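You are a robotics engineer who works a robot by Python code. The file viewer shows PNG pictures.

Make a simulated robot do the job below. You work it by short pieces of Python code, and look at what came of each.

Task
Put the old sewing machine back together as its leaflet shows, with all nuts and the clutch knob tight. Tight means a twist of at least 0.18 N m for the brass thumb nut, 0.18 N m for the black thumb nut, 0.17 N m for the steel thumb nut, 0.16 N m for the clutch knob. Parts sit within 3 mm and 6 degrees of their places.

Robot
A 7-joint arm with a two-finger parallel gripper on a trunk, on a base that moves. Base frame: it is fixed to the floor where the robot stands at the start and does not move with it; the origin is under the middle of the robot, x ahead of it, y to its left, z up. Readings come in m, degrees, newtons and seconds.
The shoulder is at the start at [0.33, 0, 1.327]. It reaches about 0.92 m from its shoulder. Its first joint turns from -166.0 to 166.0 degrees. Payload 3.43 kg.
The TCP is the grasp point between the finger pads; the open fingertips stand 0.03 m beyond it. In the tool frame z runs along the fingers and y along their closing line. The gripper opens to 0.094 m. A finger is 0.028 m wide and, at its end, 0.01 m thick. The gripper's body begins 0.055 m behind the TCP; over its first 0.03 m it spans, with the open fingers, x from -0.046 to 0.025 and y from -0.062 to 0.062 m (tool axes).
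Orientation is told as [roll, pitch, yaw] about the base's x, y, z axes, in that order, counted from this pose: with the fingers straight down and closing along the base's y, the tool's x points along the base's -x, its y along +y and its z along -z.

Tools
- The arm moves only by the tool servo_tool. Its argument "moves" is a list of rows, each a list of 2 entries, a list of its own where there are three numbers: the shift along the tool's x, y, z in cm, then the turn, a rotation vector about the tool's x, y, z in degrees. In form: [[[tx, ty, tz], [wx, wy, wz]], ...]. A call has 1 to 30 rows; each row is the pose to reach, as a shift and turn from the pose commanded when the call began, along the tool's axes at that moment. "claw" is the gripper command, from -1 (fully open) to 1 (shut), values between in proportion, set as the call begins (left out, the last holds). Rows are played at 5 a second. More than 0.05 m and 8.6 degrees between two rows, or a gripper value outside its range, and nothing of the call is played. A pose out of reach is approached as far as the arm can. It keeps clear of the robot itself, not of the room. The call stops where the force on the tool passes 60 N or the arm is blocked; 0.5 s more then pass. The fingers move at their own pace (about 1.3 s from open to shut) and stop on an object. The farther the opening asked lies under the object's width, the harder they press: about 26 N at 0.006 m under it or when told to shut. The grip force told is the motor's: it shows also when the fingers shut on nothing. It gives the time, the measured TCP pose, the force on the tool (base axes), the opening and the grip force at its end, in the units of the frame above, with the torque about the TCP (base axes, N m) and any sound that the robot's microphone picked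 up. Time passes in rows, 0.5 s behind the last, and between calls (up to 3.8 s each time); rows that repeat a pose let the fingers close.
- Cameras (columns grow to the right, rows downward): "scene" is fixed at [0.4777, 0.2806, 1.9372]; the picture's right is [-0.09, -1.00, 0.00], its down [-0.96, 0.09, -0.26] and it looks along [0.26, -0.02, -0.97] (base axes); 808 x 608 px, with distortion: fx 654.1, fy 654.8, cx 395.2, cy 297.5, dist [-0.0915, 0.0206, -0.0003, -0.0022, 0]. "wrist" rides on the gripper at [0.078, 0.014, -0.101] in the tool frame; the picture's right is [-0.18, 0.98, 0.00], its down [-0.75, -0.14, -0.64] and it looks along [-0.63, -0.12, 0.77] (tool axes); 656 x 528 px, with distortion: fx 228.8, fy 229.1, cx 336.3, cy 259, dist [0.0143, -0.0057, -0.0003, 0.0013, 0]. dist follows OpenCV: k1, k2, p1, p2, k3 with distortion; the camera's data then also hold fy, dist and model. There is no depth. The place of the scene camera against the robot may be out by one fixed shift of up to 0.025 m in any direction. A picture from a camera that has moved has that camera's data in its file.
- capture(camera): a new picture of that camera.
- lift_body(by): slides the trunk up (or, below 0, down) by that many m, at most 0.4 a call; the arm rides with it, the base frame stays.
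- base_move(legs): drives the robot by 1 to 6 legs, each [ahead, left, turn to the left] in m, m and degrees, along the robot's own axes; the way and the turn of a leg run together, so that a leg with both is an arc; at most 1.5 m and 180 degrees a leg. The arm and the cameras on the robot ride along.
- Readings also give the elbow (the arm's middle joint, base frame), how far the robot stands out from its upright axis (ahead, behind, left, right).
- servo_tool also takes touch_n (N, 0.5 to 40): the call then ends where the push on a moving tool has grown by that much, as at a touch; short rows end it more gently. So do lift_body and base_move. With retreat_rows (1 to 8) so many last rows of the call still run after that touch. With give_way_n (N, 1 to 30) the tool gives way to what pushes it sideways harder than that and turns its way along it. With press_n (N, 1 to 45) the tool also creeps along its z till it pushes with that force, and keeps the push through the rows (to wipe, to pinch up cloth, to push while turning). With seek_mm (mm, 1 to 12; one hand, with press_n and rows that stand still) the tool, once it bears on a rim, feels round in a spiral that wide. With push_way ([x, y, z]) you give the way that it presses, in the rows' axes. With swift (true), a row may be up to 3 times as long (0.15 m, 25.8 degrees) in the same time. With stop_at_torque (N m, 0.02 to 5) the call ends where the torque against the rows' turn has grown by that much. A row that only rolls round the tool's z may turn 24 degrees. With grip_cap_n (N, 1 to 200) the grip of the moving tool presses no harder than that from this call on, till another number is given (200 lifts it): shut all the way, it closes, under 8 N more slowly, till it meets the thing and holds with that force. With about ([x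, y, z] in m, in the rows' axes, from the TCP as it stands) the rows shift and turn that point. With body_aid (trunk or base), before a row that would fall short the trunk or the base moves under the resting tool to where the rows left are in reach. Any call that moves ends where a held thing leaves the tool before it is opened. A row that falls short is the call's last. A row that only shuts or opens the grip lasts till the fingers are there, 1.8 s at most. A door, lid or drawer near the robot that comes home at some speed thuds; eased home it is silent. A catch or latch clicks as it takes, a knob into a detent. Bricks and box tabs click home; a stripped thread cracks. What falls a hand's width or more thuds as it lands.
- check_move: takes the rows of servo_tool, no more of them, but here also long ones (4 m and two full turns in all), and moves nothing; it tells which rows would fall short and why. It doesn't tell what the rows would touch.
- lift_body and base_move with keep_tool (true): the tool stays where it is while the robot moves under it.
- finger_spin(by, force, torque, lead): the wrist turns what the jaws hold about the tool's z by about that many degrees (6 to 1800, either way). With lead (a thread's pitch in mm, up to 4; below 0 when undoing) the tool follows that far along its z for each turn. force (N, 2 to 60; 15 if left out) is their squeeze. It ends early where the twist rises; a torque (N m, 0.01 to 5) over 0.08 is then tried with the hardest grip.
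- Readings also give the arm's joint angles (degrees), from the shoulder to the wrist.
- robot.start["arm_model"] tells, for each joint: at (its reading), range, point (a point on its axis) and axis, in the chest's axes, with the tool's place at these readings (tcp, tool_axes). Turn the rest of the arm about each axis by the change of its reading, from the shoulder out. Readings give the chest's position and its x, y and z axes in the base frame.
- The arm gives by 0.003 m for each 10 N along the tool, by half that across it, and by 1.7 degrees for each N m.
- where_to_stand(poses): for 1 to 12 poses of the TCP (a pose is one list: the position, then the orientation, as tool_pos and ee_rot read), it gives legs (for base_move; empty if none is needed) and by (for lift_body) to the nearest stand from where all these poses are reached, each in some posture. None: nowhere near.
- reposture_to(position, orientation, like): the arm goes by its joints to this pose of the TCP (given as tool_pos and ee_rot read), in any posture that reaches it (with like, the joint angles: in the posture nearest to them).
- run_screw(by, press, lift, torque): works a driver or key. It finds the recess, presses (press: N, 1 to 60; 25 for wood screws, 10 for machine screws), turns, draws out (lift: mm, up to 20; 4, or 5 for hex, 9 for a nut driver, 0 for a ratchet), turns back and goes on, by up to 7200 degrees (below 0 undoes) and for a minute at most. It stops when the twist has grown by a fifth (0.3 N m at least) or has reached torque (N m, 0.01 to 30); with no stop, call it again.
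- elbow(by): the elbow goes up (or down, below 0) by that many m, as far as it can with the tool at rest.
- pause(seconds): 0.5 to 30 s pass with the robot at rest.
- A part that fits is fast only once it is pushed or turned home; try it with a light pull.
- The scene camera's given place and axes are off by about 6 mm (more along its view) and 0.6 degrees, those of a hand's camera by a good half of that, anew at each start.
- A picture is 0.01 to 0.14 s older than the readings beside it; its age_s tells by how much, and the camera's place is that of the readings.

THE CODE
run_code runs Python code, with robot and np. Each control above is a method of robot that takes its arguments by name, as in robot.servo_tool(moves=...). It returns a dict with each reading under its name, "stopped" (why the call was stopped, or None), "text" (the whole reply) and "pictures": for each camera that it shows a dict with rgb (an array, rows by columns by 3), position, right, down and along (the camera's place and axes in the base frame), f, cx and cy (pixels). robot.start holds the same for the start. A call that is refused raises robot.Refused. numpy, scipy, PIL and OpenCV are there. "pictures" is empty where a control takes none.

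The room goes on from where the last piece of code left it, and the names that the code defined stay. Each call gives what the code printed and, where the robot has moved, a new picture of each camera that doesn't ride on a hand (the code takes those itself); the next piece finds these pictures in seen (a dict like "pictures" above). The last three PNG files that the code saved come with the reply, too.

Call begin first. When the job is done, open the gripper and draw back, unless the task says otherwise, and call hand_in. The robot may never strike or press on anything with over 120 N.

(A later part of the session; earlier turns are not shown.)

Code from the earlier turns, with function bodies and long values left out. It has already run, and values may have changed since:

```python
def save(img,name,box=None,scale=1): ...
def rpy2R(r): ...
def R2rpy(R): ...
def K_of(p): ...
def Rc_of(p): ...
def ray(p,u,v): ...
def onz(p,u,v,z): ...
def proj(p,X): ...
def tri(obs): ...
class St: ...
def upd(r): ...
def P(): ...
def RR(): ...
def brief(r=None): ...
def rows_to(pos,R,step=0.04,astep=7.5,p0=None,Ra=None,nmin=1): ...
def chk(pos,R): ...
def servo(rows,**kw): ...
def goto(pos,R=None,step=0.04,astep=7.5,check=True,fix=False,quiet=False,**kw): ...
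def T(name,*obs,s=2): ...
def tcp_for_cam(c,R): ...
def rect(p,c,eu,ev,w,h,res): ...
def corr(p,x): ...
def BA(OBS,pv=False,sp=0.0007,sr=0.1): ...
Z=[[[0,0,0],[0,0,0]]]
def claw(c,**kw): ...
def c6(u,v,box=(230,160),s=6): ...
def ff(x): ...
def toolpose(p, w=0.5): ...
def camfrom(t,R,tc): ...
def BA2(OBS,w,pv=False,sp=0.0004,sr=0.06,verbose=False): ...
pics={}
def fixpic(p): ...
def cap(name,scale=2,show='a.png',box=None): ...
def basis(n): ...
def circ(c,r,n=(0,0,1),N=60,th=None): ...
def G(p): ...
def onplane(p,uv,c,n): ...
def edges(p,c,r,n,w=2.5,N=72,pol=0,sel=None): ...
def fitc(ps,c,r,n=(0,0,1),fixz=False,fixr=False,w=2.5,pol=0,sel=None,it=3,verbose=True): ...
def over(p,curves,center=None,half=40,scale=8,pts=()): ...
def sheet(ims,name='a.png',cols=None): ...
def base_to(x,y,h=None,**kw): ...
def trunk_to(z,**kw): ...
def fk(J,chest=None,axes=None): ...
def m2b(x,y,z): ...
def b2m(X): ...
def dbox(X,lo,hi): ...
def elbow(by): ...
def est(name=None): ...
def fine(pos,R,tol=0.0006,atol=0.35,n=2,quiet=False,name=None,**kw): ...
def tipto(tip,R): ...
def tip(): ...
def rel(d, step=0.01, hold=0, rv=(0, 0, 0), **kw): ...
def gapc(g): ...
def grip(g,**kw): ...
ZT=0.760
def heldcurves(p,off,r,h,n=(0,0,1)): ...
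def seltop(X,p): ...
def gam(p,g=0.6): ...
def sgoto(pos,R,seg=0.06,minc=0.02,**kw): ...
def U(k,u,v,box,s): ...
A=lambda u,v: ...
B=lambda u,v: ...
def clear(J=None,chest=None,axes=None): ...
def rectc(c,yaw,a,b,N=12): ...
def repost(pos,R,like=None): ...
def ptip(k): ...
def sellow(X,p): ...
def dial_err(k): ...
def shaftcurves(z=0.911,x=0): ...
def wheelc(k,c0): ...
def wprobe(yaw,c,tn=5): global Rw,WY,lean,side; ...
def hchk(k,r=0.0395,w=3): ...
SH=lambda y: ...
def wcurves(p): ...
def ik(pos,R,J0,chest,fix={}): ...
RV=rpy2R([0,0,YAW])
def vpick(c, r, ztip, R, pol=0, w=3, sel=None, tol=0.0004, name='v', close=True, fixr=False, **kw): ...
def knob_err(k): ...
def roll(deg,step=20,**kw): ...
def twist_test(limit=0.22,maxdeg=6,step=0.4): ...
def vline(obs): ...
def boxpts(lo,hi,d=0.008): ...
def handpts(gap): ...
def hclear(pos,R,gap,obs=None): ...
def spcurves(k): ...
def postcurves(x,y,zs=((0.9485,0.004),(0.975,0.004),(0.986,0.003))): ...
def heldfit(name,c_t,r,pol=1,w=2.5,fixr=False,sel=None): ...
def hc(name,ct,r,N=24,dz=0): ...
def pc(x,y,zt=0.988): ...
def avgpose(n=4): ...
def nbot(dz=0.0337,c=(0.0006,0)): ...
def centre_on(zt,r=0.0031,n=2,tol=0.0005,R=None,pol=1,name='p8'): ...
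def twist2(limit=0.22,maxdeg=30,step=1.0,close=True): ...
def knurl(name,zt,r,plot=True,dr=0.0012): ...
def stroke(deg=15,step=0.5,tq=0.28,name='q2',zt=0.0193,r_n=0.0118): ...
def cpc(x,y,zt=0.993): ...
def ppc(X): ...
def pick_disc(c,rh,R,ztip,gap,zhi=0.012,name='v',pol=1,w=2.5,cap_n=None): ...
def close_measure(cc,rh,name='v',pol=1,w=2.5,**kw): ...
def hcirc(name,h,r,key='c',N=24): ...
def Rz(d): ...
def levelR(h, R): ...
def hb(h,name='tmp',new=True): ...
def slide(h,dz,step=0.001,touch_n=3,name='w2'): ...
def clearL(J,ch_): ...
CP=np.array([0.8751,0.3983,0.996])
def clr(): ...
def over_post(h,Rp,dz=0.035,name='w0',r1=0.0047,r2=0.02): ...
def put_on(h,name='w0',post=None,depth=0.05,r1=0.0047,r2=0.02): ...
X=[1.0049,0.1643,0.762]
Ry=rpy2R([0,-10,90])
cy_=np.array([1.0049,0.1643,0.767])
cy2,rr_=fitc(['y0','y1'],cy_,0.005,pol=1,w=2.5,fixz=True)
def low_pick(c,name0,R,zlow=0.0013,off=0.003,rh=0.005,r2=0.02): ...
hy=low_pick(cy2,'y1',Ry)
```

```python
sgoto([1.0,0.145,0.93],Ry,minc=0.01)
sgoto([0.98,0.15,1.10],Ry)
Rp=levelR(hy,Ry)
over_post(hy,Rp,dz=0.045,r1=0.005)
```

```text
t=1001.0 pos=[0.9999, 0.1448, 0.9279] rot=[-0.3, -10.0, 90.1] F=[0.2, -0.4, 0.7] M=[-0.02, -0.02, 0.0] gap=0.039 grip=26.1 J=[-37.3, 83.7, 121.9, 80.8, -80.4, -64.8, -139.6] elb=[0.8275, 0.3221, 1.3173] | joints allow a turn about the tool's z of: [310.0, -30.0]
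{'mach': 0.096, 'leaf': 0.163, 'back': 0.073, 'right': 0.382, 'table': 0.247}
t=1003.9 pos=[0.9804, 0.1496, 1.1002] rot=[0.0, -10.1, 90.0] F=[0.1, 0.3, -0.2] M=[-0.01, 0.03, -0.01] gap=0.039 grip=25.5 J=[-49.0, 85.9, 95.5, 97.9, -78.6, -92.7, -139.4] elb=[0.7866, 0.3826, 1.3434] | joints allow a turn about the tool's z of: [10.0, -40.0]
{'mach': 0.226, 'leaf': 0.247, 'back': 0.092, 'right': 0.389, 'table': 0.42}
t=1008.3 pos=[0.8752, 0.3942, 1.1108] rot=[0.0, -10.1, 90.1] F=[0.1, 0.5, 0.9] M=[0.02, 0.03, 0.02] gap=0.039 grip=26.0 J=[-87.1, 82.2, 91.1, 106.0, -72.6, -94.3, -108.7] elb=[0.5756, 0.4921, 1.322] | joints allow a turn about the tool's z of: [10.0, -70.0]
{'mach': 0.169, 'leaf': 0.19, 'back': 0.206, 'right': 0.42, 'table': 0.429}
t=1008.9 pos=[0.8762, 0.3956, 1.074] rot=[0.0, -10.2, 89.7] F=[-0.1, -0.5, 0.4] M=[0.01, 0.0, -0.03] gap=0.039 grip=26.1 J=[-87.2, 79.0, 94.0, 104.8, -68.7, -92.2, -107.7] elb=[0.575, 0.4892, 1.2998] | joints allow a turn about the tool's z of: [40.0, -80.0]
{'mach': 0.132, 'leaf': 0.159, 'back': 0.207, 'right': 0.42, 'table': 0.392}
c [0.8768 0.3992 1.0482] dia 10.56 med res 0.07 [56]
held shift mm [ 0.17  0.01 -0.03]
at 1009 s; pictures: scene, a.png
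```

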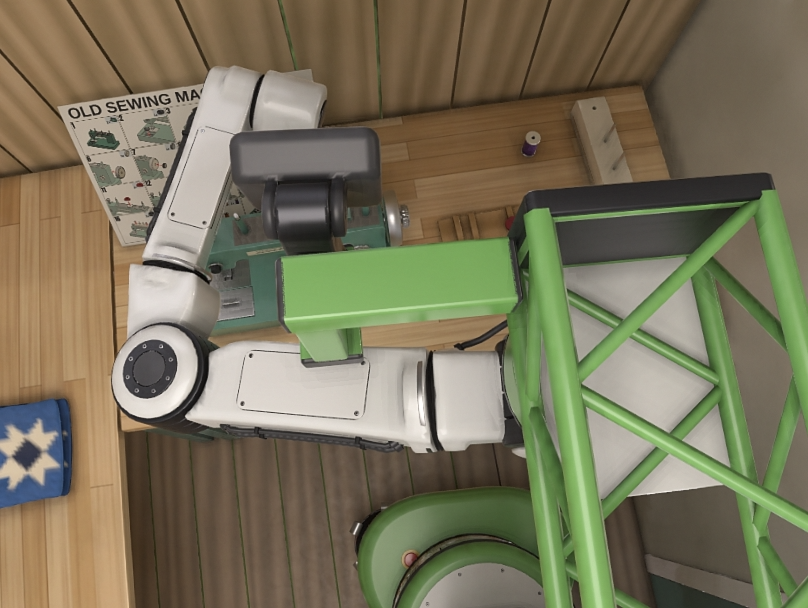

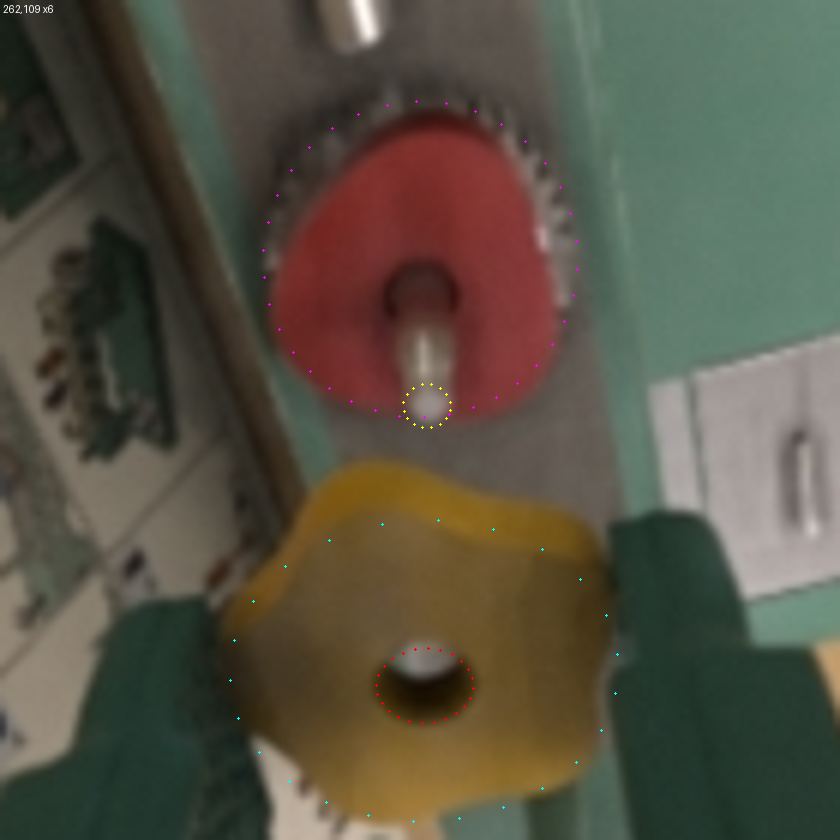

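```python
def seat(h,zgoal,tries=4,touch_n=4):
    for i in range(tries):
        b=hb(h,'w2')
        if b[2]<zgoal+0.0018: break
        r=servo(Z*4); F=np.array(r['mean force']); print('F',F)
        if np.linalg.norm(F[:2])>0.8: d=F[:2]/np.linalg.norm(F[:2])*0.0006; rel([d[0],d[1],0],hold=2)
        slide(h,min(0.028,b[2]-zgoal+0.004),touch_n=touch_n)
    b=hb(h,'w2'); print('final bottom',b.round(4)); return b
put_on(hy,depth=0.037,r1=0.005)
seat(hy,0.968)
sheet([over('w2',[hcirc('w2',hy,0.005),hcirc('w2',hy,0.02),circ(CP,0.003,N=16)],center=[CP[0],CP[1],0.975],half=60,scale=6)])
```

```text
e [ -1.8  -1.1 -40.2]
t=1011.3 pos=[0.8753, 0.3946, 1.0341] rot=[-0.1, -10.2, 89.7] F=[-0.3, -0.4, -0.6] M=[0.03, 0.01, 0.02] gap=0.039 grip=25.8 J=[-87.5, 75.4, 97.1, 103.5, -64.4, -89.7, -107.3] elb=[0.5703, 0.4801, 1.2743] | mean force: [-0.09, -0.04, 0.05] | joints allow a turn about the tool's z of: [60.0, -80.0]
bottom [0.876  0.3983 1.0007] e [-0.9  0.  -4.7]
t=1012.0 pos=[0.8735, 0.3937, 1.0332] rot=[-0.1, -10.1, 89.7] F=[-0.1, -0.9, 0.3] M=[-0.01, 0.01, 0.01] gap=0.039 grip=25.4 J=[-87.7, 75.4, 97.2, 103.7, -64.4, -89.7, -107.4] elb=[0.5685, 0.4851, 1.273] | mean force: [-0.1, -0.42, 0.05] | joints allow a turn about the tool's z of: [60.0, -80.0]
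bottom [0.8748 0.3975 0.9999]
t=1016.6 pos=[0.8743, 0.3942, 1.0141] rot=[-0.1, -10.2, 89.7] F=[1.3, -0.5, 0.3] M=[0.01, -0.03, 0.05] gap=0.039 grip=25.7 J=[-87.4, 74.5, 98.9, 102.4, -63.2, -87.9, -107.3] elb=[0.569, 0.4794, 1.2681] STOP:stopped in row 20: the force on the tool changed by as much as was asked; the commanded pose now lies on the row's line, as far along as the tool got | joints allow a turn about the tool's z of: [70.0, -90.0] | stopped in row 20: the force on the tool changed by as much as was asked; the commanded pose now lies on the row's line, as far along as the tool got
bottom [0.8755 0.3983 0.9814]
F [1.63 1.06 0.87]
t=1018.2 pos=[0.8737, 0.3944, 1.0164] rot=[0.1, -10.2, 89.7] F=[0.9, 0.1, 0.0] M=[0.04, 0.02, 0.0] gap=0.039 grip=25.8 J=[-87.5, 74.6, 98.9, 102.5, -63.2, -88.0, -107.3] elb=[0.5686, 0.4806, 1.2702] | mean force: [0.52, 0.33, 0.77] | joints allow a turn about the tool's z of: [70.0, -90.0]
t=1022.2 pos=[0.8742, 0.3957, 1.0018] rot=[0.1, -10.1, 89.7] F=[0.3, 0.3, 1.9] M=[0.01, 0.0, 0.01] gap=0.039 grip=25.7 J=[-87.4, 73.3, 99.7, 101.4, -61.8, -87.1, -106.9] elb=[0.5684, 0.4777, 1.2583] STOP:stopped in row 17: the force on the tool changed by as much as was asked; the commanded pose now lies on the row's line, as far along as the tool got | joints allow a turn about the tool's z of: [80.0, -90.0] | stopped in row 17: the force on the tool changed by as much as was asked; the commanded pose now lies on the row's line, as far along as the tool got
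bottom [0.8747 0.3985 0.9684]
final bottom [0.8747 0.3985 0.9684]
at 1022 s; pictures: scene, a.png
```

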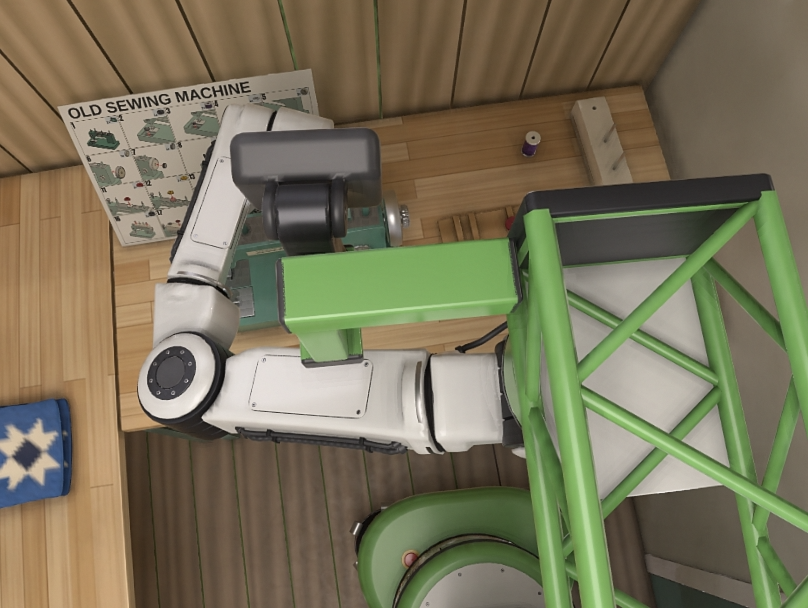

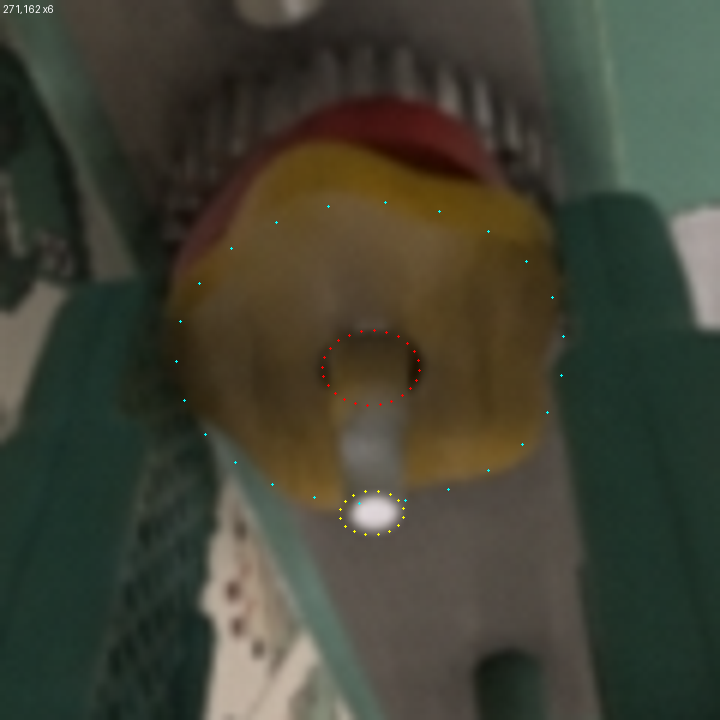

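```python
grip(0.056)
rel([0,0,0.03],step=0.01)
rel([0,0,0.08],step=0.02)
sgoto([0.85,0.33,1.11],RV)
base_to(0.03,0.35)
cb=np.array([0.6577,0.6439,0.767])
c=robot.check_move(moves=rows_to(np.array([cb[0],cb[1],0.793]),RV,step=0.1,astep=20)); print(c['text'])
sgoto([cb[0],cb[1],0.95],RV); est('b0'); print(clr())
save(pics['b0']['rgb'],'b.png',scale=2)
```

```text
t=1023.2 pos=[0.8734, 0.3935, 1.0032] rot=[0.1, -10.0, 89.7] F=[-0.7, 0.0, -0.4] M=[-0.02, 0.02, -0.02] gap=0.0562 grip=0.0 J=[-87.5, 73.2, 99.8, 101.7, -61.8, -87.2, -107.0] elb=[0.5684, 0.4777, 1.2583] | mean force: [0.19, 0.36, 0.72] | joints allow a turn about the tool's z of: [80.0, -90.0]
t=1024.2 pos=[0.8736, 0.3937, 1.0311] rot=[0.1, -10.1, 89.7] F=[0.4, -0.8, 0.2] M=[0.02, -0.01, -0.01] gap=0.0562 grip=0.1 J=[-87.6, 75.1, 97.1, 103.5, -64.1, -89.8, -107.3] elb=[0.5706, 0.4829, 1.2727] | joints allow a turn about the tool's z of: [60.0, -80.0]
t=1025.4 pos=[0.8738, 0.3942, 1.111] rot=[0.1, -10.0, 89.7] F=[-0.8, 0.2, -0.1] M=[-0.01, 0.0, 0.02] gap=0.0562 grip=0.0 J=[-87.5, 81.0, 89.8, 106.7, -71.8, -96.0, -108.0] elb=[0.5678, 0.4933, 1.3176] | joints allow a turn about the tool's z of: [20.0, -70.0]
t=1029.2 pos=[0.8489, 0.3278, 1.1105] rot=[0.1, 0.0, 3.3] F=[0.2, 0.1, -0.1] M=[-0.01, 0.0, -0.01] gap=0.0562 grip=0.0 J=[-88.4, 84.1, 94.7, 113.4, -82.6, -88.1, -28.7] elb=[0.5647, 0.4933, 1.3307] | joints allow a turn about the tool's z of: [0.0, -150.0]
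{'mach': 0.172, 'leaf': 0.208, 'back': 0.228, 'right': 0.421, 'table': 0.431}
t=1031.9 pos=[0.6905, 0.5527, 1.1114] rot=[0.1, 0.0, 3.4] F=[-0.4, 0.6, 0.7] M=[0.03, -0.01, 0.0] gap=0.0562 grip=0.1 J=[-88.5, 84.1, 94.7, 113.3, -82.7, -88.1, -28.7] elb=[0.4059, 0.7194, 1.3296]
[0.0263, 0.3501, -0.1] [0.3558, 0.35, 1.3723] [0.732, 0.45, 0.439, 0.344]
every row is in reach
t=1035.5 pos=[0.6582, 0.6409, 0.95] rot=[0.0, 0.0, 3.4] F=[-0.8, 0.2, 0.9] M=[-0.02, 0.0, -0.02] gap=0.0562 grip=0.0 J=[-97.1, 73.1, 108.5, 97.6, -70.1, -74.8, -9.4] elb=[0.3499, 0.7019, 1.256] | joints allow a turn about the tool's z of: [180.0, -190.0]
{'mach': 0.168, 'leaf': 0.271, 'back': 0.42, 'right': 0.654, 'table': 0.269}
{'mach': 0.168, 'leaf': 0.271, 'back': 0.42, 'right': 0.654, 'table': 0.269, 'leafW': 0.36}
at 1035 s; pictures: scene, b.png
```

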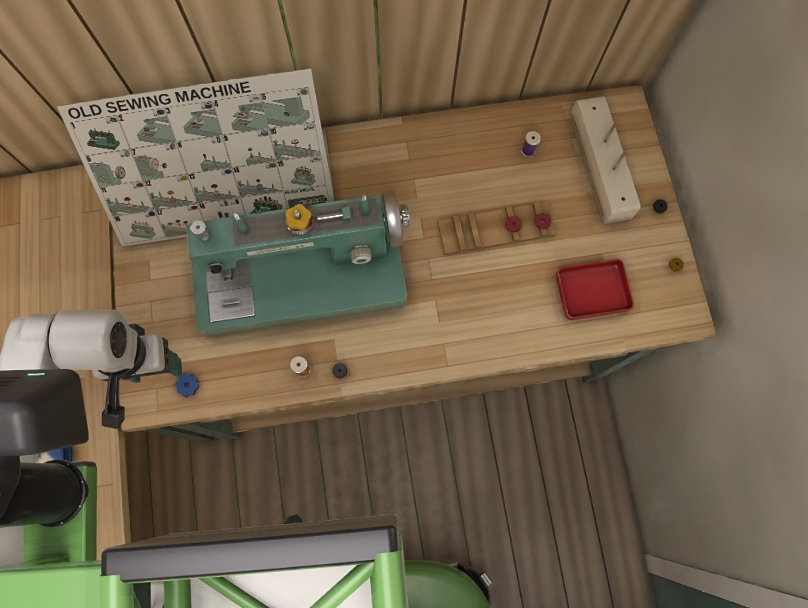

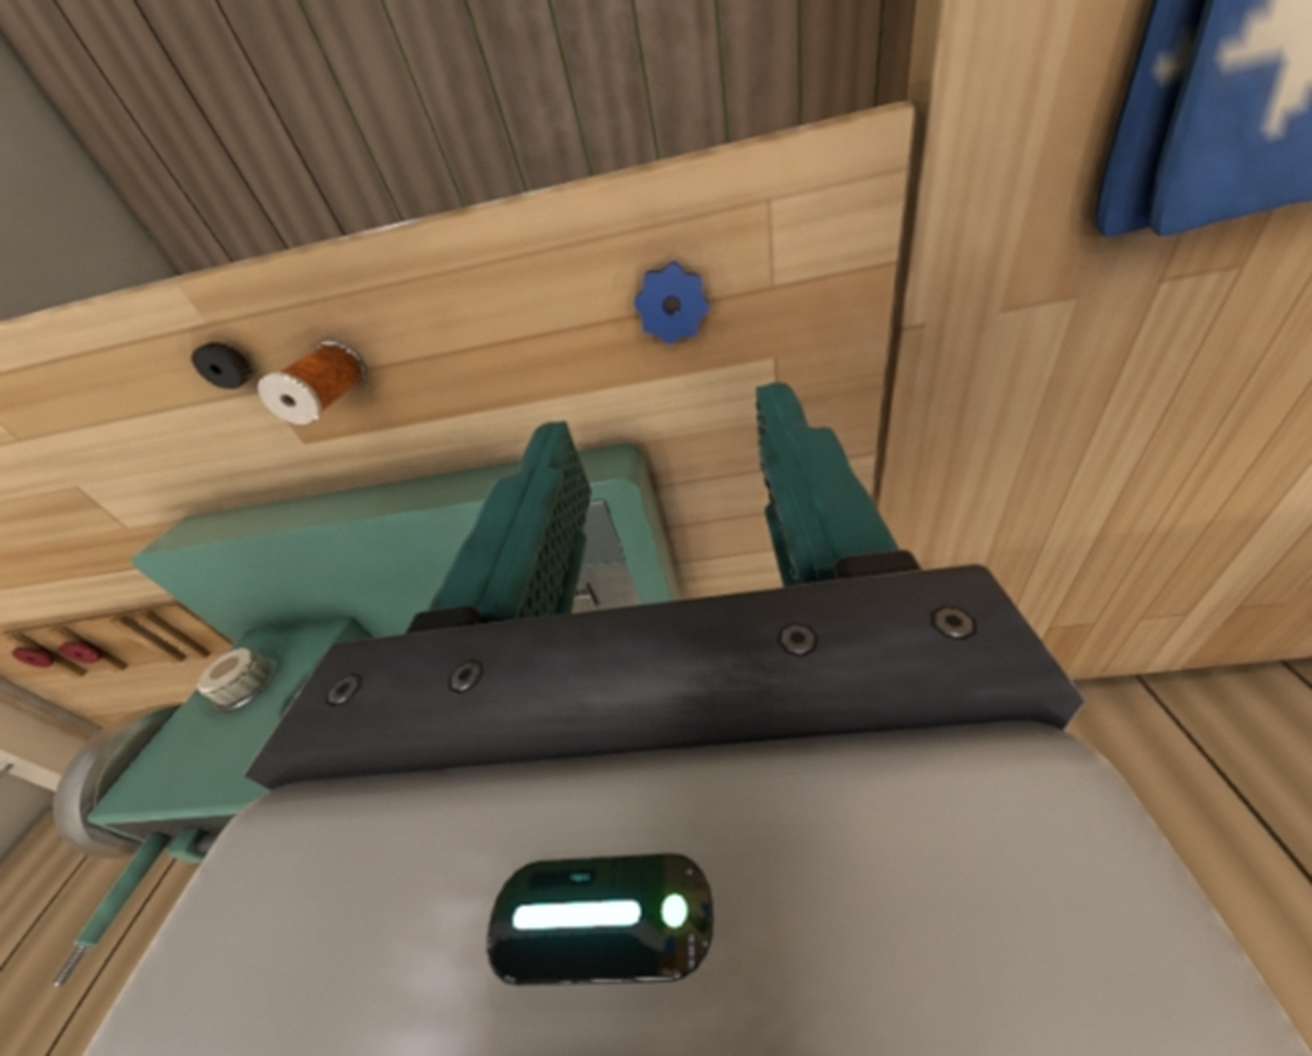

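```python
sgoto(tipto([cb[0],cb[1],0.80],RV),RV); est('b1'); print(clr())
cb2,rr_=fitc(['b1'],cb,0.005,pol=0,w=3,fixz=True)
sheet([over(k,[circ(cb2,rr_,N=16),circ(cb2,0.02,N=24),circ([cb2[0],cb2[1],ZT],0.02,N=24)],center=cb2,half=50,scale=5) for k in ['b0','b1']],'b.png')
assert np.linalg.norm(cb2-cb)<0.004
hbl=low_pick(cb2,'b1',RV,zlow=0.002)
```

```text
t=1037.9 pos=[0.659, 0.6447, 0.8303] rot=[-0.5, 0.3, 3.5] F=[-0.1, 0.5, -0.3] M=[0.0, 0.03, -0.01] gap=0.0562 grip=0.1 J=[-94.5, 62.3, 113.6, 81.6, -63.8, -65.4, -2.2] elb=[0.3677, 0.6719, 1.1877] | joints allow a turn about the tool's z of: [180.0, -210.0]
{'mach': 0.125, 'leaf': 0.263, 'back': 0.426, 'right': 0.653, 'table': 0.149}
{'mach': 0.125, 'leaf': 0.263, 'back': 0.426, 'right': 0.653, 'table': 0.149, 'leafW': 0.307}
c [0.6573 0.6431 0.767 ] dia 9.26 med res 0.09 [71]
c [0.6573 0.6431 0.767 ] dia 9.51 med res 0.14 [72]
[ -1.2  -1.4 -36.1]
t=1041.0 pos=[0.6577, 0.6435, 0.7937] rot=[-0.4, 0.1, 3.4] F=[-0.6, 0.2, 0.2] M=[0.0, -0.04, 0.0] gap=0.0562 grip=0.1 J=[-93.0, 59.4, 114.9, 76.2, -62.9, -61.8, -0.4] elb=[0.3742, 0.6603, 1.1715] | mean force: [-0.04, -0.02, 0.12] | joints allow a turn about the tool's z of: [180.0, -210.0]
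[0.6579 0.6432 0.7641] {'mach': 0.095, 'leaf': 0.266, 'back': 0.429, 'right': 0.653, 'table': 0.114, 'leafW': 0.291}
c [0.6572 0.6436 0.767 ] dia 9.51 med res 0.22 [69]
[-0.8  0.4 -2.1]
t=1042.2 pos=[0.6579, 0.6433, 0.7928] rot=[-0.4, 0.1, 3.4] F=[0.5, 0.7, 0.6] M=[0.01, 0.04, -0.01] gap=0.0562 grip=0.1 J=[-92.9, 59.2, 114.9, 75.7, -62.9, -61.6, -0.1] elb=[0.3743, 0.6631, 1.1717] | mean force: [-0.31, -0.04, -0.03] | joints allow a turn about the tool's z of: [180.0, -210.0]
[0.6579 0.6435 0.7624]
t=1043.4 pos=[0.6581, 0.6422, 0.7936] rot=[-0.3, 0.1, 3.4] F=[0.0, 1.2, 1.9] M=[0.0, 0.0, 0.01] gap=0.039 grip=26.0 J=[-93.0, 59.2, 114.8, 75.8, -62.8, -61.7, -0.2] elb=[0.3743, 0.6631, 1.1717] | mean force: [-0.02, 0.12, 0.45] | joints allow a turn about the tool's z of: [180.0, -210.0]
c [0.6575 0.6431 0.767 ] dia 9.38 med res 0.12 [71]
{'c': array([0.0005, 0.0003, 0.0261]), 'n': array([ 0.002 , -0.0061, -1.    ]), 'r': 0.0047, 'b': array([0.0005, 0.0004, 0.0331])}
t=1044.4 pos=[0.6563, 0.643, 0.8225] rot=[-0.3, 0.1, 3.4] F=[-0.8, 0.6, -0.6] M=[-0.03, -0.03, 0.01] gap=0.039 grip=26.1 J=[-94.5, 61.8, 114.1, 81.0, -63.4, -64.7, -2.3] elb=[0.3679, 0.6697, 1.1847] | joints allow a turn about the tool's z of: [180.0, -210.0]
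at 1044 s; pictures: scene, b.png, a.png
```

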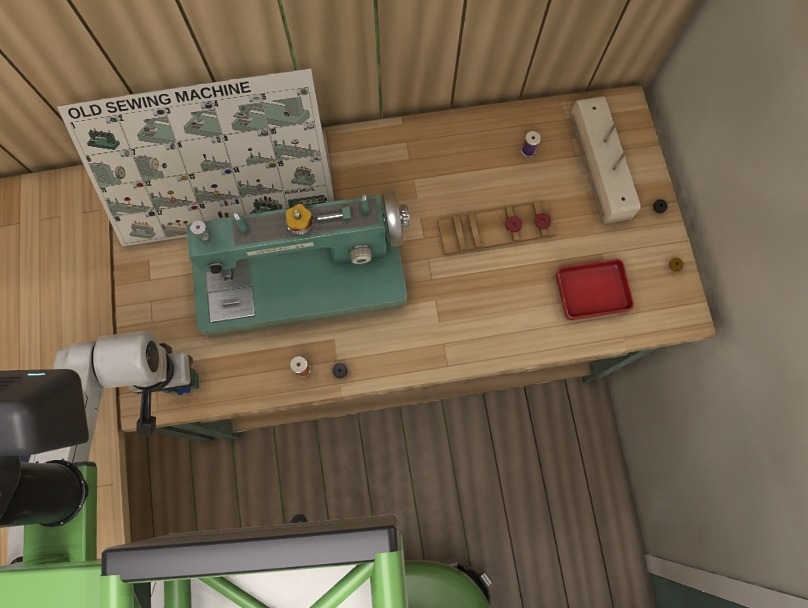

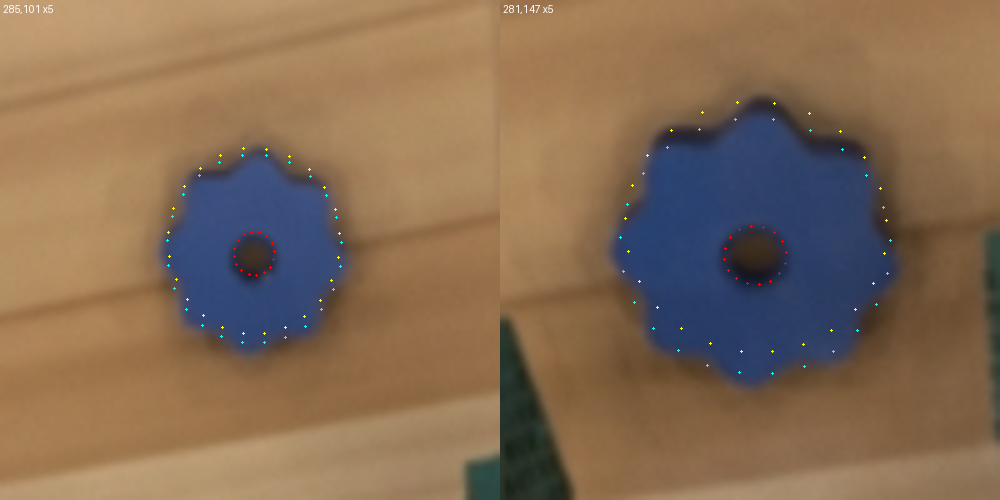

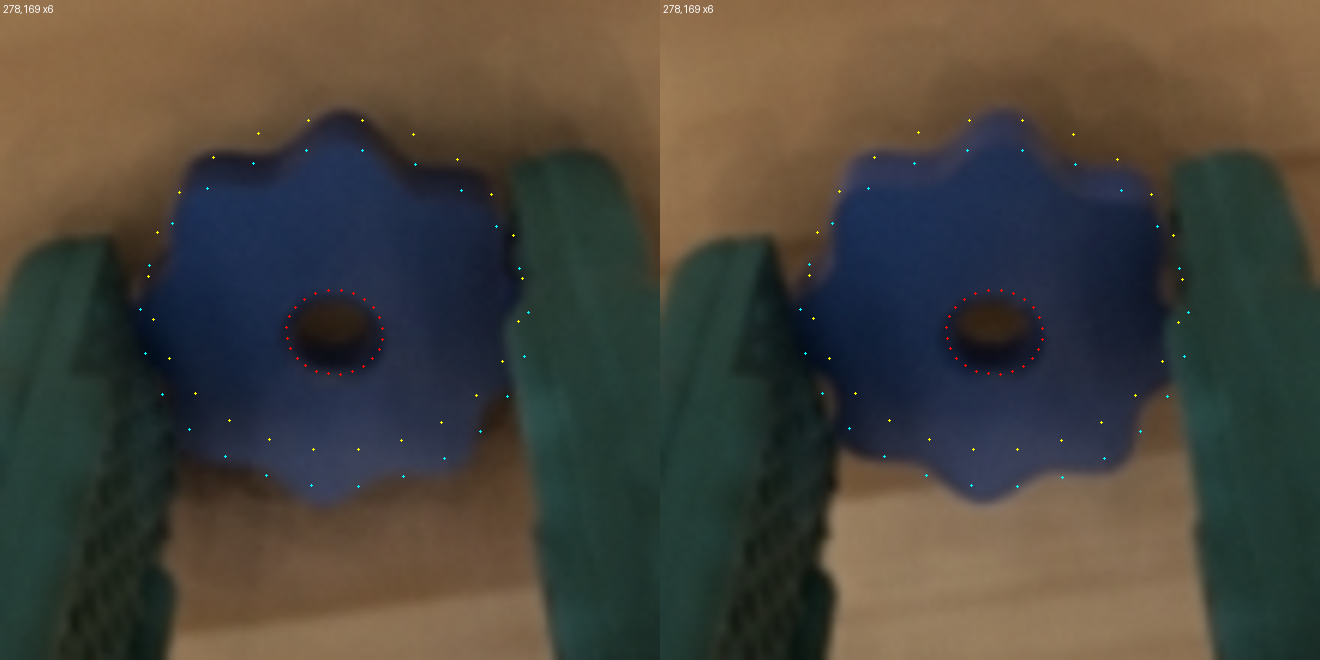

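```python
hbl['c'][0]-=0.0003; hbl['b'][0]-=0.0003
sgoto([0.68,0.56,1.11],RV)
sgoto([0.72,0.42,1.11],RV)
base_to(0.15,0.30)
Rp=levelR(hbl,RV)
over_post(hbl,Rp,dz=0.045,r1=0.005)
```

```text
t=1049.7 pos=[0.6818, 0.5581, 1.1097] rot=[0.4, 0.4, 3.5] F=[0.2, 0.0, -0.3] M=[-0.01, -0.02, 0.0] gap=0.039 grip=26.1 J=[-90.1, 83.1, 94.0, 114.0, -81.9, -89.7, -27.6] elb=[0.3951, 0.7204, 1.3264] | joints allow a turn about the tool's z of: [30.0, -150.0]
{'mach': 0.231, 'leaf': 0.317, 'back': 0.383, 'right': 0.653, 'table': 0.43}
t=1052.5 pos=[0.7193, 0.4196, 1.1104] rot=[0.3, 0.0, 3.7] F=[-0.1, 0.2, 0.4] M=[-0.02, -0.04, 0.0] gap=0.039 grip=25.9 J=[-70.1, 79.6, 91.7, 117.5, -79.7, -93.5, -50.8] elb=[0.5176, 0.6785, 1.3033] | joints allow a turn about the tool's z of: [40.0, -120.0]
{'mach': 0.214, 'leaf': 0.294, 'back': 0.336, 'right': 0.652, 'table': 0.43}
t=1054.1 pos=[0.8434, 0.3707, 1.1101] rot=[0.3, 0.0, 3.7] F=[-0.3, 0.9, -0.5] M=[0.01, -0.03, -0.01] gap=0.039 grip=25.9 J=[-70.1, 79.6, 91.7, 117.5, -79.7, -93.5, -50.9] elb=[0.6411, 0.6295, 1.3049]
[0.1486, 0.2991, -0.3] [0.4787, 0.2994, 1.3721] [0.787, 0.45, 0.408, 0.317]
t=1055.5 pos=[0.8748, 0.3979, 1.1096] rot=[-0.3, 0.1, 3.3] F=[-0.6, 0.0, -0.3] M=[0.02, 0.0, -0.01] gap=0.039 grip=26.3 J=[-70.0, 79.7, 90.6, 110.0, -80.3, -92.8, -43.4] elb=[0.6406, 0.6294, 1.3064] | joints allow a turn about the tool's z of: [50.0, -130.0]
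{'mach': 0.171, 'leaf': 0.193, 'back': 0.187, 'right': 0.595, 'table': 0.431}
t=1056.2 pos=[0.8771, 0.398, 1.0738] rot=[-0.3, 0.1, 3.3] F=[0.0, -1.0, 0.0] M=[0.01, -0.02, -0.02] gap=0.039 grip=26.1 J=[-70.1, 77.1, 94.1, 108.5, -76.6, -90.1, -42.4] elb=[0.6412, 0.6268, 1.289] | joints allow a turn about the tool's z of: [90.0, -140.0]
{'mach': 0.134, 'leaf': 0.16, 'back': 0.186, 'right': 0.597, 'table': 0.394}
c [0.8767 0.3982 1.0479] dia 10.18 med res 0.13 [54]
held shift mm [ 0.68 -0.17  0.  ]
at 1056 s; pictures: scene, a.png
```

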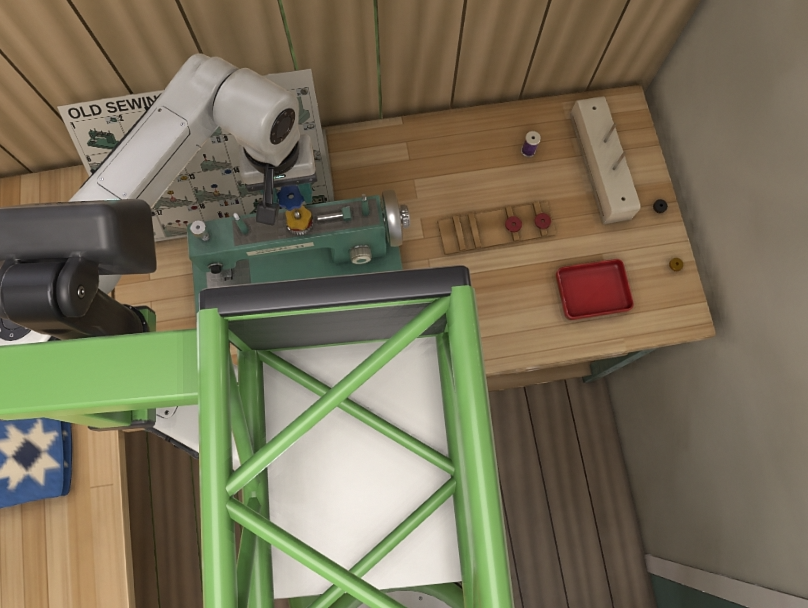

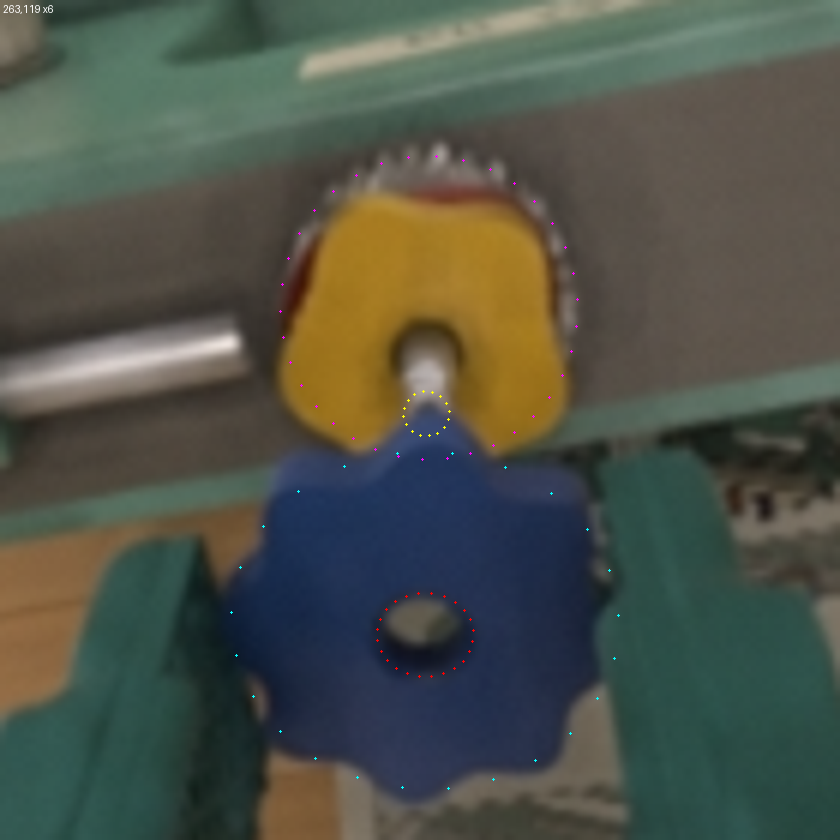

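```python
put_on(hbl,depth=0.028,r1=0.005)
seat(hbl,0.975)
sheet([over('w2',[hcirc('w2',hbl,0.005),hcirc('w2',hbl,0.02),circ(CP,0.003,N=16)],center=[CP[0],CP[1],0.975],half=60,scale=6)])
```

```text
e [ -2.3  -0.2 -39.9]
t=1058.5 pos=[0.8734, 0.3965, 1.0347] rot=[-0.3, 0.1, 3.3] F=[-0.8, 0.0, -1.0] M=[0.0, 0.02, 0.02] gap=0.039 grip=25.6 J=[-70.7, 73.7, 97.5, 107.3, -72.4, -87.7, -41.4] elb=[0.6292, 0.6224, 1.2643] | mean force: [0.16, -0.26, -0.28] | joints allow a turn about the tool's z of: [110.0, -140.0]
bottom [0.874  0.3973 1.002 ] e [ 1.1  1.  -6. ]
t=1059.2 pos=[0.8736, 0.3966, 1.0343] rot=[-0.3, 0.1, 3.3] F=[-0.2, -0.2, -0.6] M=[-0.02, 0.02, 0.01] gap=0.039 grip=25.6 J=[-70.7, 73.7, 97.5, 107.2, -72.4, -87.7, -41.4] elb=[0.6292, 0.6224, 1.2643] | mean force: [0.03, 0.07, -0.15] | joints allow a turn about the tool's z of: [110.0, -140.0]
bottom [0.8742 0.3974 1.0016]
t=1065.2 pos=[0.8737, 0.397, 1.0086] rot=[-0.4, 0.2, 3.3] F=[0.6, -0.2, 1.5] M=[-0.01, 0.01, 0.02] gap=0.039 grip=25.8 J=[-70.7, 72.0, 99.8, 105.4, -70.3, -85.6, -40.4] elb=[0.6307, 0.6184, 1.2546] STOP:stopped in row 28: the force on the tool changed by as much as was asked; the commanded pose now lies on the row's line, as far along as the tool got | joints allow a turn about the tool's z of: [130.0, -150.0] | stopped in row 28: the force on the tool changed by as much as was asked; the commanded pose now lies on the row's line, as far along as the tool got
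bottom [0.8744 0.3977 0.976 ]
final bottom [0.8744 0.3977 0.976 ]
at 1065 s; pictures: scene, a.png
```

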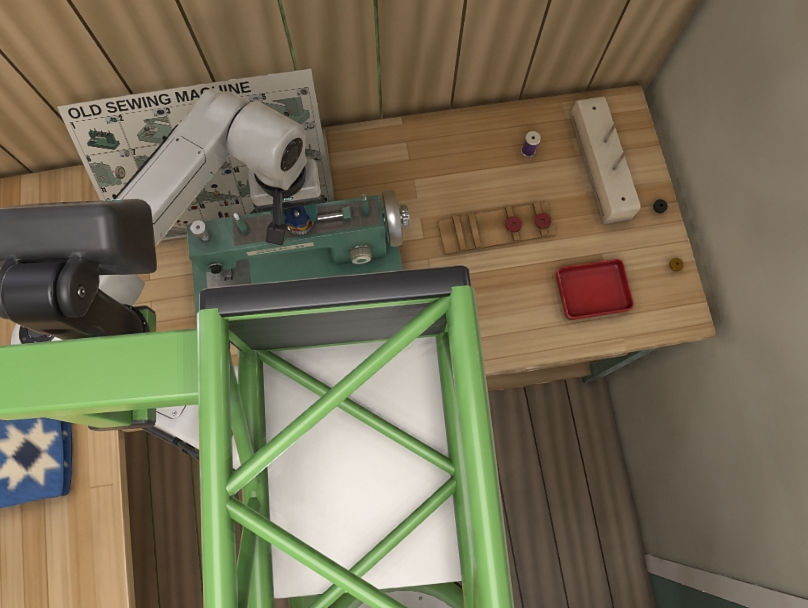

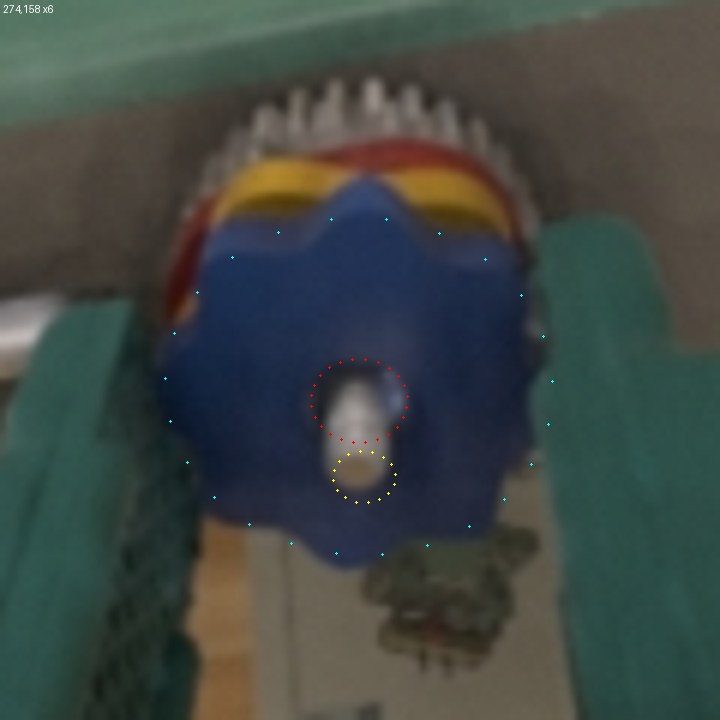

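```python
grip(0.056)
rel([0,0,0.03],step=0.01); est('w4')
rel([0.03,0,0.03],step=0.02); est('w5')
sheet([over(k,[circ(CP,0.003,N=16),circ([CP[0],CP[1],0.982],0.02,N=24)],center=[CP[0],CP[1],0.98],half=45,scale=6) for k in ['w4','w5']])
sgoto([0.82,0.25,1.11],RV)
cbr=np.array([0.7992,-0.2923,0.768]); print(b2m(cbr))
for bx,by in [(0.14,0.0),(0.08,0.0),(0.2,0.0)]:
    ch_=np.array([bx+0.33,by,1.375])
    for rl,pit,yw in [(0,-10,-86.5),(0,-15,-86.5),(0,-20,-86.5),(0,-15,-60)]:
        R=rpy2R([rl,pit,yw]); out=[]
        for j2 in (55,65):
            J,e=ik(tipto([cbr[0],cbr[1],0.765],R),R,[-10,60,112,80,-60,-60,0],ch_,fix={1:j2}); c=clear(J,ch_,np.eye(3)); out.append((round(e,1),c['mach'],c['right']))
        print((bx,by),pit,yw,out,J.round(0),hclear(tipto([cbr[0],cbr[1],0.765],R),R,0.045))
```

```text
t=1066.4 pos=[0.8739, 0.3972, 1.0082] rot=[-0.4, 0.2, 3.3] F=[0.0, -0.2, -0.1] M=[-0.01, -0.01, 0.02] gap=0.056 grip=0.0 J=[-70.7, 72.0, 99.8, 105.3, -70.3, -85.6, -40.4] elb=[0.6298, 0.6204, 1.2527] | mean force: [-0.14, -0.21, 0.5] | joints allow a turn about the tool's z of: [130.0, -150.0]
t=1067.4 pos=[0.8739, 0.3973, 1.0397] rot=[-0.3, 0.1, 3.3] F=[-0.3, 0.5, 0.3] M=[-0.02, 0.03, 0.01] gap=0.056 grip=0.0 J=[-70.7, 74.0, 96.9, 107.4, -72.9, -88.2, -41.4] elb=[0.6313, 0.6254, 1.2662] | joints allow a turn about the tool's z of: [110.0, -140.0]
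t=1068.4 pos=[0.9055, 0.3979, 1.0687] rot=[-0.4, 0.2, 3.3] F=[-0.2, -0.2, -0.2] M=[0.0, 0.01, -0.02] gap=0.056 grip=0.1 J=[-66.8, 76.1, 92.7, 102.7, -76.1, -90.4, -39.7] elb=[0.6542, 0.6151, 1.2827] | joints allow a turn about the tool's z of: [120.0, -140.0]
t=1071.0 pos=[0.8208, 0.251, 1.1099] rot=[0.0, 0.4, 3.5] F=[-0.2, -0.7, 0.9] M=[-0.01, -0.01, -0.03] gap=0.056 grip=0.1 J=[-53.0, 76.5, 90.4, 122.1, -78.6, -96.9, -72.1] elb=[0.7293, 0.5677, 1.2825] | joints allow a turn about the tool's z of: [120.0, -100.0]
{'mach': 0.177, 'leaf': 0.241, 'back': 0.232, 'right': 0.54, 'table': 0.429}
[-0.1173 -0.6849  0.768 ]
(0.14, 0.0) -10 -86.5 [(0.0, 0.188, 0.029), (0.0, 0.235, 0.029)] [ -7.  65. 124.  76. -69. -44.   3.] {'cover': 0.055, 'pinN': 0.135, 'pinF': 0.19, 'wall': 0.03, 'back': 0.338, 'tray': 0.066, 'purple': 0.256}
(0.14, 0.0) -15 -86.5 [(0.0, 0.175, 0.043), (0.0, 0.221, 0.043)] [-10.  65. 125.  78. -69. -38.   4.] {'cover': 0.051, 'pinN': 0.133, 'pinF': 0.189, 'wall': 0.038, 'back': 0.338, 'tray': 0.063, 'purple': 0.252}
(0.14, 0.0) -20 -86.5 [(0.0, 0.162, 0.057), (0.0, 0.207, 0.057)] [-12.  65. 127.  79. -69. -32.   5.] {'cover': 0.047, 'pinN': 0.131, 'pinF': 0.188, 'wall': 0.046, 'back': 0.338, 'tray': 0.054, 'purple': 0.248}
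(0.14, 0.0) -15 -60 [(0.0, 0.18, 0.038), (0.0, 0.23, 0.038)] [ -8.  65. 124.  83. -54. -43. -37.] {'cover': 0.067, 'pinN': 0.15, 'pinF': 0.202, 'wall': 0.012, 'back': 0.335, 'tray': 0.048, 'purple': 0.276}
(0.08, 0.0) -10 -86.5 [(0.0, 0.209, 0.029), (0.0, 0.243, 0.029)] [ -6.  65. 122.  65. -81. -43.  18.] {'cover': 0.055, 'pinN': 0.135, 'pinF': 0.19, 'wall': 0.03, 'back': 0.338, 'tray': 0.066, 'purple': 0.256}
(0.08, 0.0) -15 -86.5 [(0.0, 0.194, 0.043), (0.0, 0.226, 0.043)] [ -9.  65. 124.  67. -82. -37.  20.] {'cover': 0.051, 'pinN': 0.133, 'pinF': 0.189, 'wall': 0.038, 'back': 0.338, 'tray': 0.063, 'purple': 0.252}
(0.08, 0.0) -20 -86.5 [(0.0, 0.178, 0.057), (0.0, 0.21, 0.057)] [-11.  65. 126.  68. -86. -30.  24.] {'cover': 0.047, 'pinN': 0.131, 'pinF': 0.188, 'wall': 0.046, 'back': 0.338, 'tray': 0.054, 'purple': 0.248}
(0.08, 0.0) -15 -60 [(0.0, 0.2, 0.038), (0.0, 0.237, 0.038)] [ -8.  65. 122.  72. -65. -40. -22.] {'cover': 0.067, 'pinN': 0.15, 'pinF': 0.202, 'wall': 0.012, 'back': 0.335, 'tray': 0.048, 'purple': 0.276}
(0.2, 0.0) -10 -86.5 [(0.0, 0.176, 0.029), (0.0, 0.238, 0.029)] [ -6.  65. 126.  86. -60. -46. -12.] {'cover': 0.055, 'pinN': 0.135, 'pinF': 0.19, 'wall': 0.03, 'back': 0.338, 'tray': 0.066, 'purple': 0.256}
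(0.2, 0.0) -15 -86.5 [(0.0, 0.163, 0.043), (0.0, 0.226, 0.043)] [ -9.  65. 128.  88. -57. -41. -13.] {'cover': 0.051, 'pinN': 0.133, 'pinF': 0.189, 'wall': 0.038, 'back': 0.338, 'tray': 0.063, 'purple': 0.252}
(0.2, 0.0) -20 -86.5 [(0.0, 0.152, 0.057), (0.0, 0.214, 0.057)] [-11.  65. 129.  89. -54. -35. -14.] {'cover': 0.047, 'pinN': 0.131, 'pinF': 0.188, 'wall': 0.046, 'back': 0.338, 'tray': 0.054, 'purple': 0.248}
(0.2, 0.0) -15 -60 [(0.0, 0.17, 0.038), (0.0, 0.237, 0.03)] [ -6.  65. 127.  92. -45. -47. -52.] {'cover': 0.067, 'pinN': 0.15, 'pinF': 0.202, 'wall': 0.012, 'back': 0.335, 'tray': 0.048, 'purple': 0.276}
at 1071 s; pictures: scene, a.png
```

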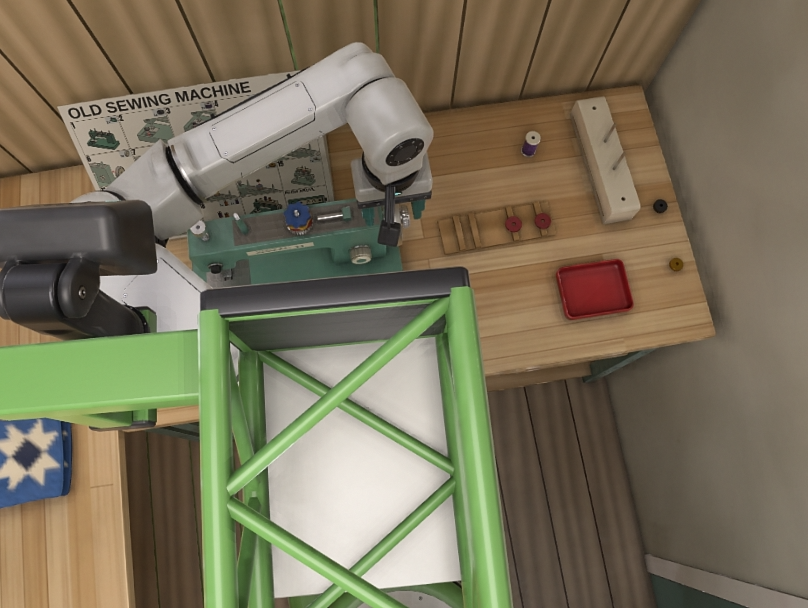

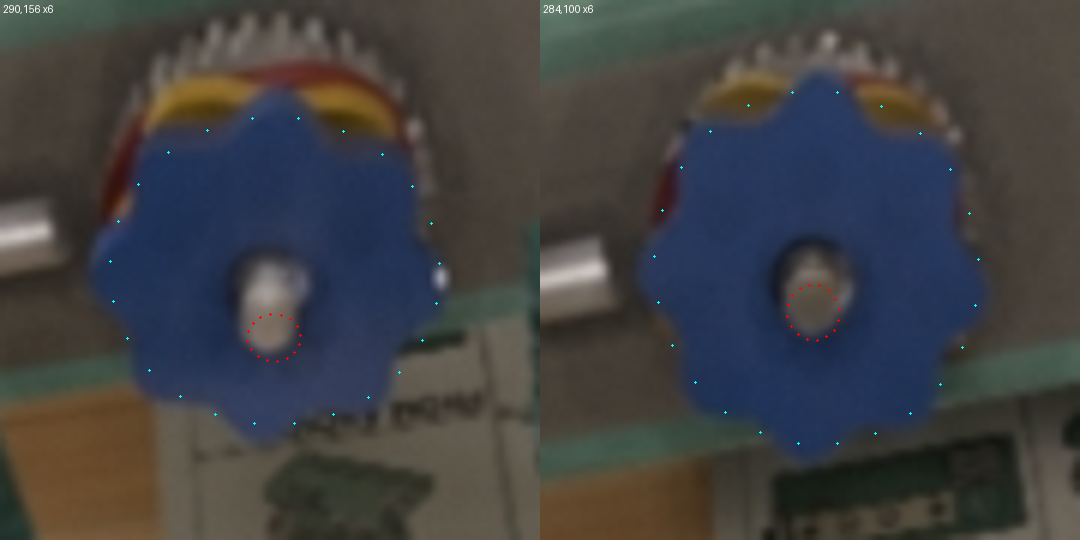

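```python
sgoto([0.82,0.27,1.11],RV)
base_to(0.14,0.005)
Rb=rpy2R([0,-15,-86.5])
sgoto([0.81,-0.12,1.0],Rb); print(clr())
sgoto(tipto([cbr[0],cbr[1]+0.03,0.86],Rb),Rb); print(clr()); est('s0')
save(pics['s0']['rgb'],'b.png',scale=2)
```

```text
t=1071.6 pos=[0.8197, 0.2692, 1.1088] rot=[-0.1, -0.3, 3.5] F=[-0.4, -0.6, -0.9] M=[0.02, -0.03, -0.01] gap=0.056 grip=0.0 J=[-56.5, 76.6, 90.6, 123.0, -78.2, -96.6, -69.5] elb=[0.7094, 0.5794, 1.2846] | joints allow a turn about the tool's z of: [100.0, -110.0]
{'mach': 0.176, 'leaf': 0.236, 'back': 0.235, 'right': 0.558, 'table': 0.429}
t=1073.7 pos=[0.8119, -0.0262, 1.1108] rot=[0.0, -0.1, 3.6] F=[-0.8, 0.0, -0.1] M=[0.0, 0.0, -0.01] gap=0.056 grip=0.0 J=[-56.4, 76.6, 90.6, 123.0, -78.2, -96.7, -69.5] elb=[0.7019, 0.2846, 1.285]
[0.1436, 0.005, 0.1] [0.4722, 0.0055, 1.3702] [0.775, 0.45, 0.354, 0.307]
t=1078.8 pos=[0.8104, -0.1207, 1.0021] rot=[0.1, -14.9, -86.1] F=[-0.3, 0.6, -0.5] M=[0.02, 0.01, 0.02] gap=0.056 grip=0.1 J=[-50.1, 72.1, 106.7, 116.2, -70.7, -69.6, 17.0] elb=[0.7245, 0.2505, 1.2479] | joints allow a turn about the tool's z of: [160.0, -220.0]
{'mach': 0.172, 'leaf': 0.265, 'back': 0.267, 'right': 0.206, 'table': 0.317}
{'mach': 0.172, 'leaf': 0.265, 'back': 0.267, 'right': 0.206, 'table': 0.317, 'leafW': 0.333}
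t=1081.5 pos=[0.8002, -0.2555, 0.8896] rot=[-0.1, -15.2, -86.7] F=[0.1, -0.5, -0.1] M=[0.04, -0.02, -0.02] gap=0.056 grip=0.0 J=[-28.4, 57.6, 107.1, 97.6, -57.9, -65.0, 10.1] elb=[0.7625, 0.1184, 1.162] | joints allow a turn about the tool's z of: [190.0, -220.0]
{'mach': 0.156, 'leaf': 0.286, 'back': 0.284, 'right': 0.073, 'table': 0.205}
{'mach': 0.156, 'leaf': 0.286, 'back': 0.284, 'right': 0.073, 'table': 0.205, 'leafW': 0.353}
at 1081 s; pictures: scene, b.png
```

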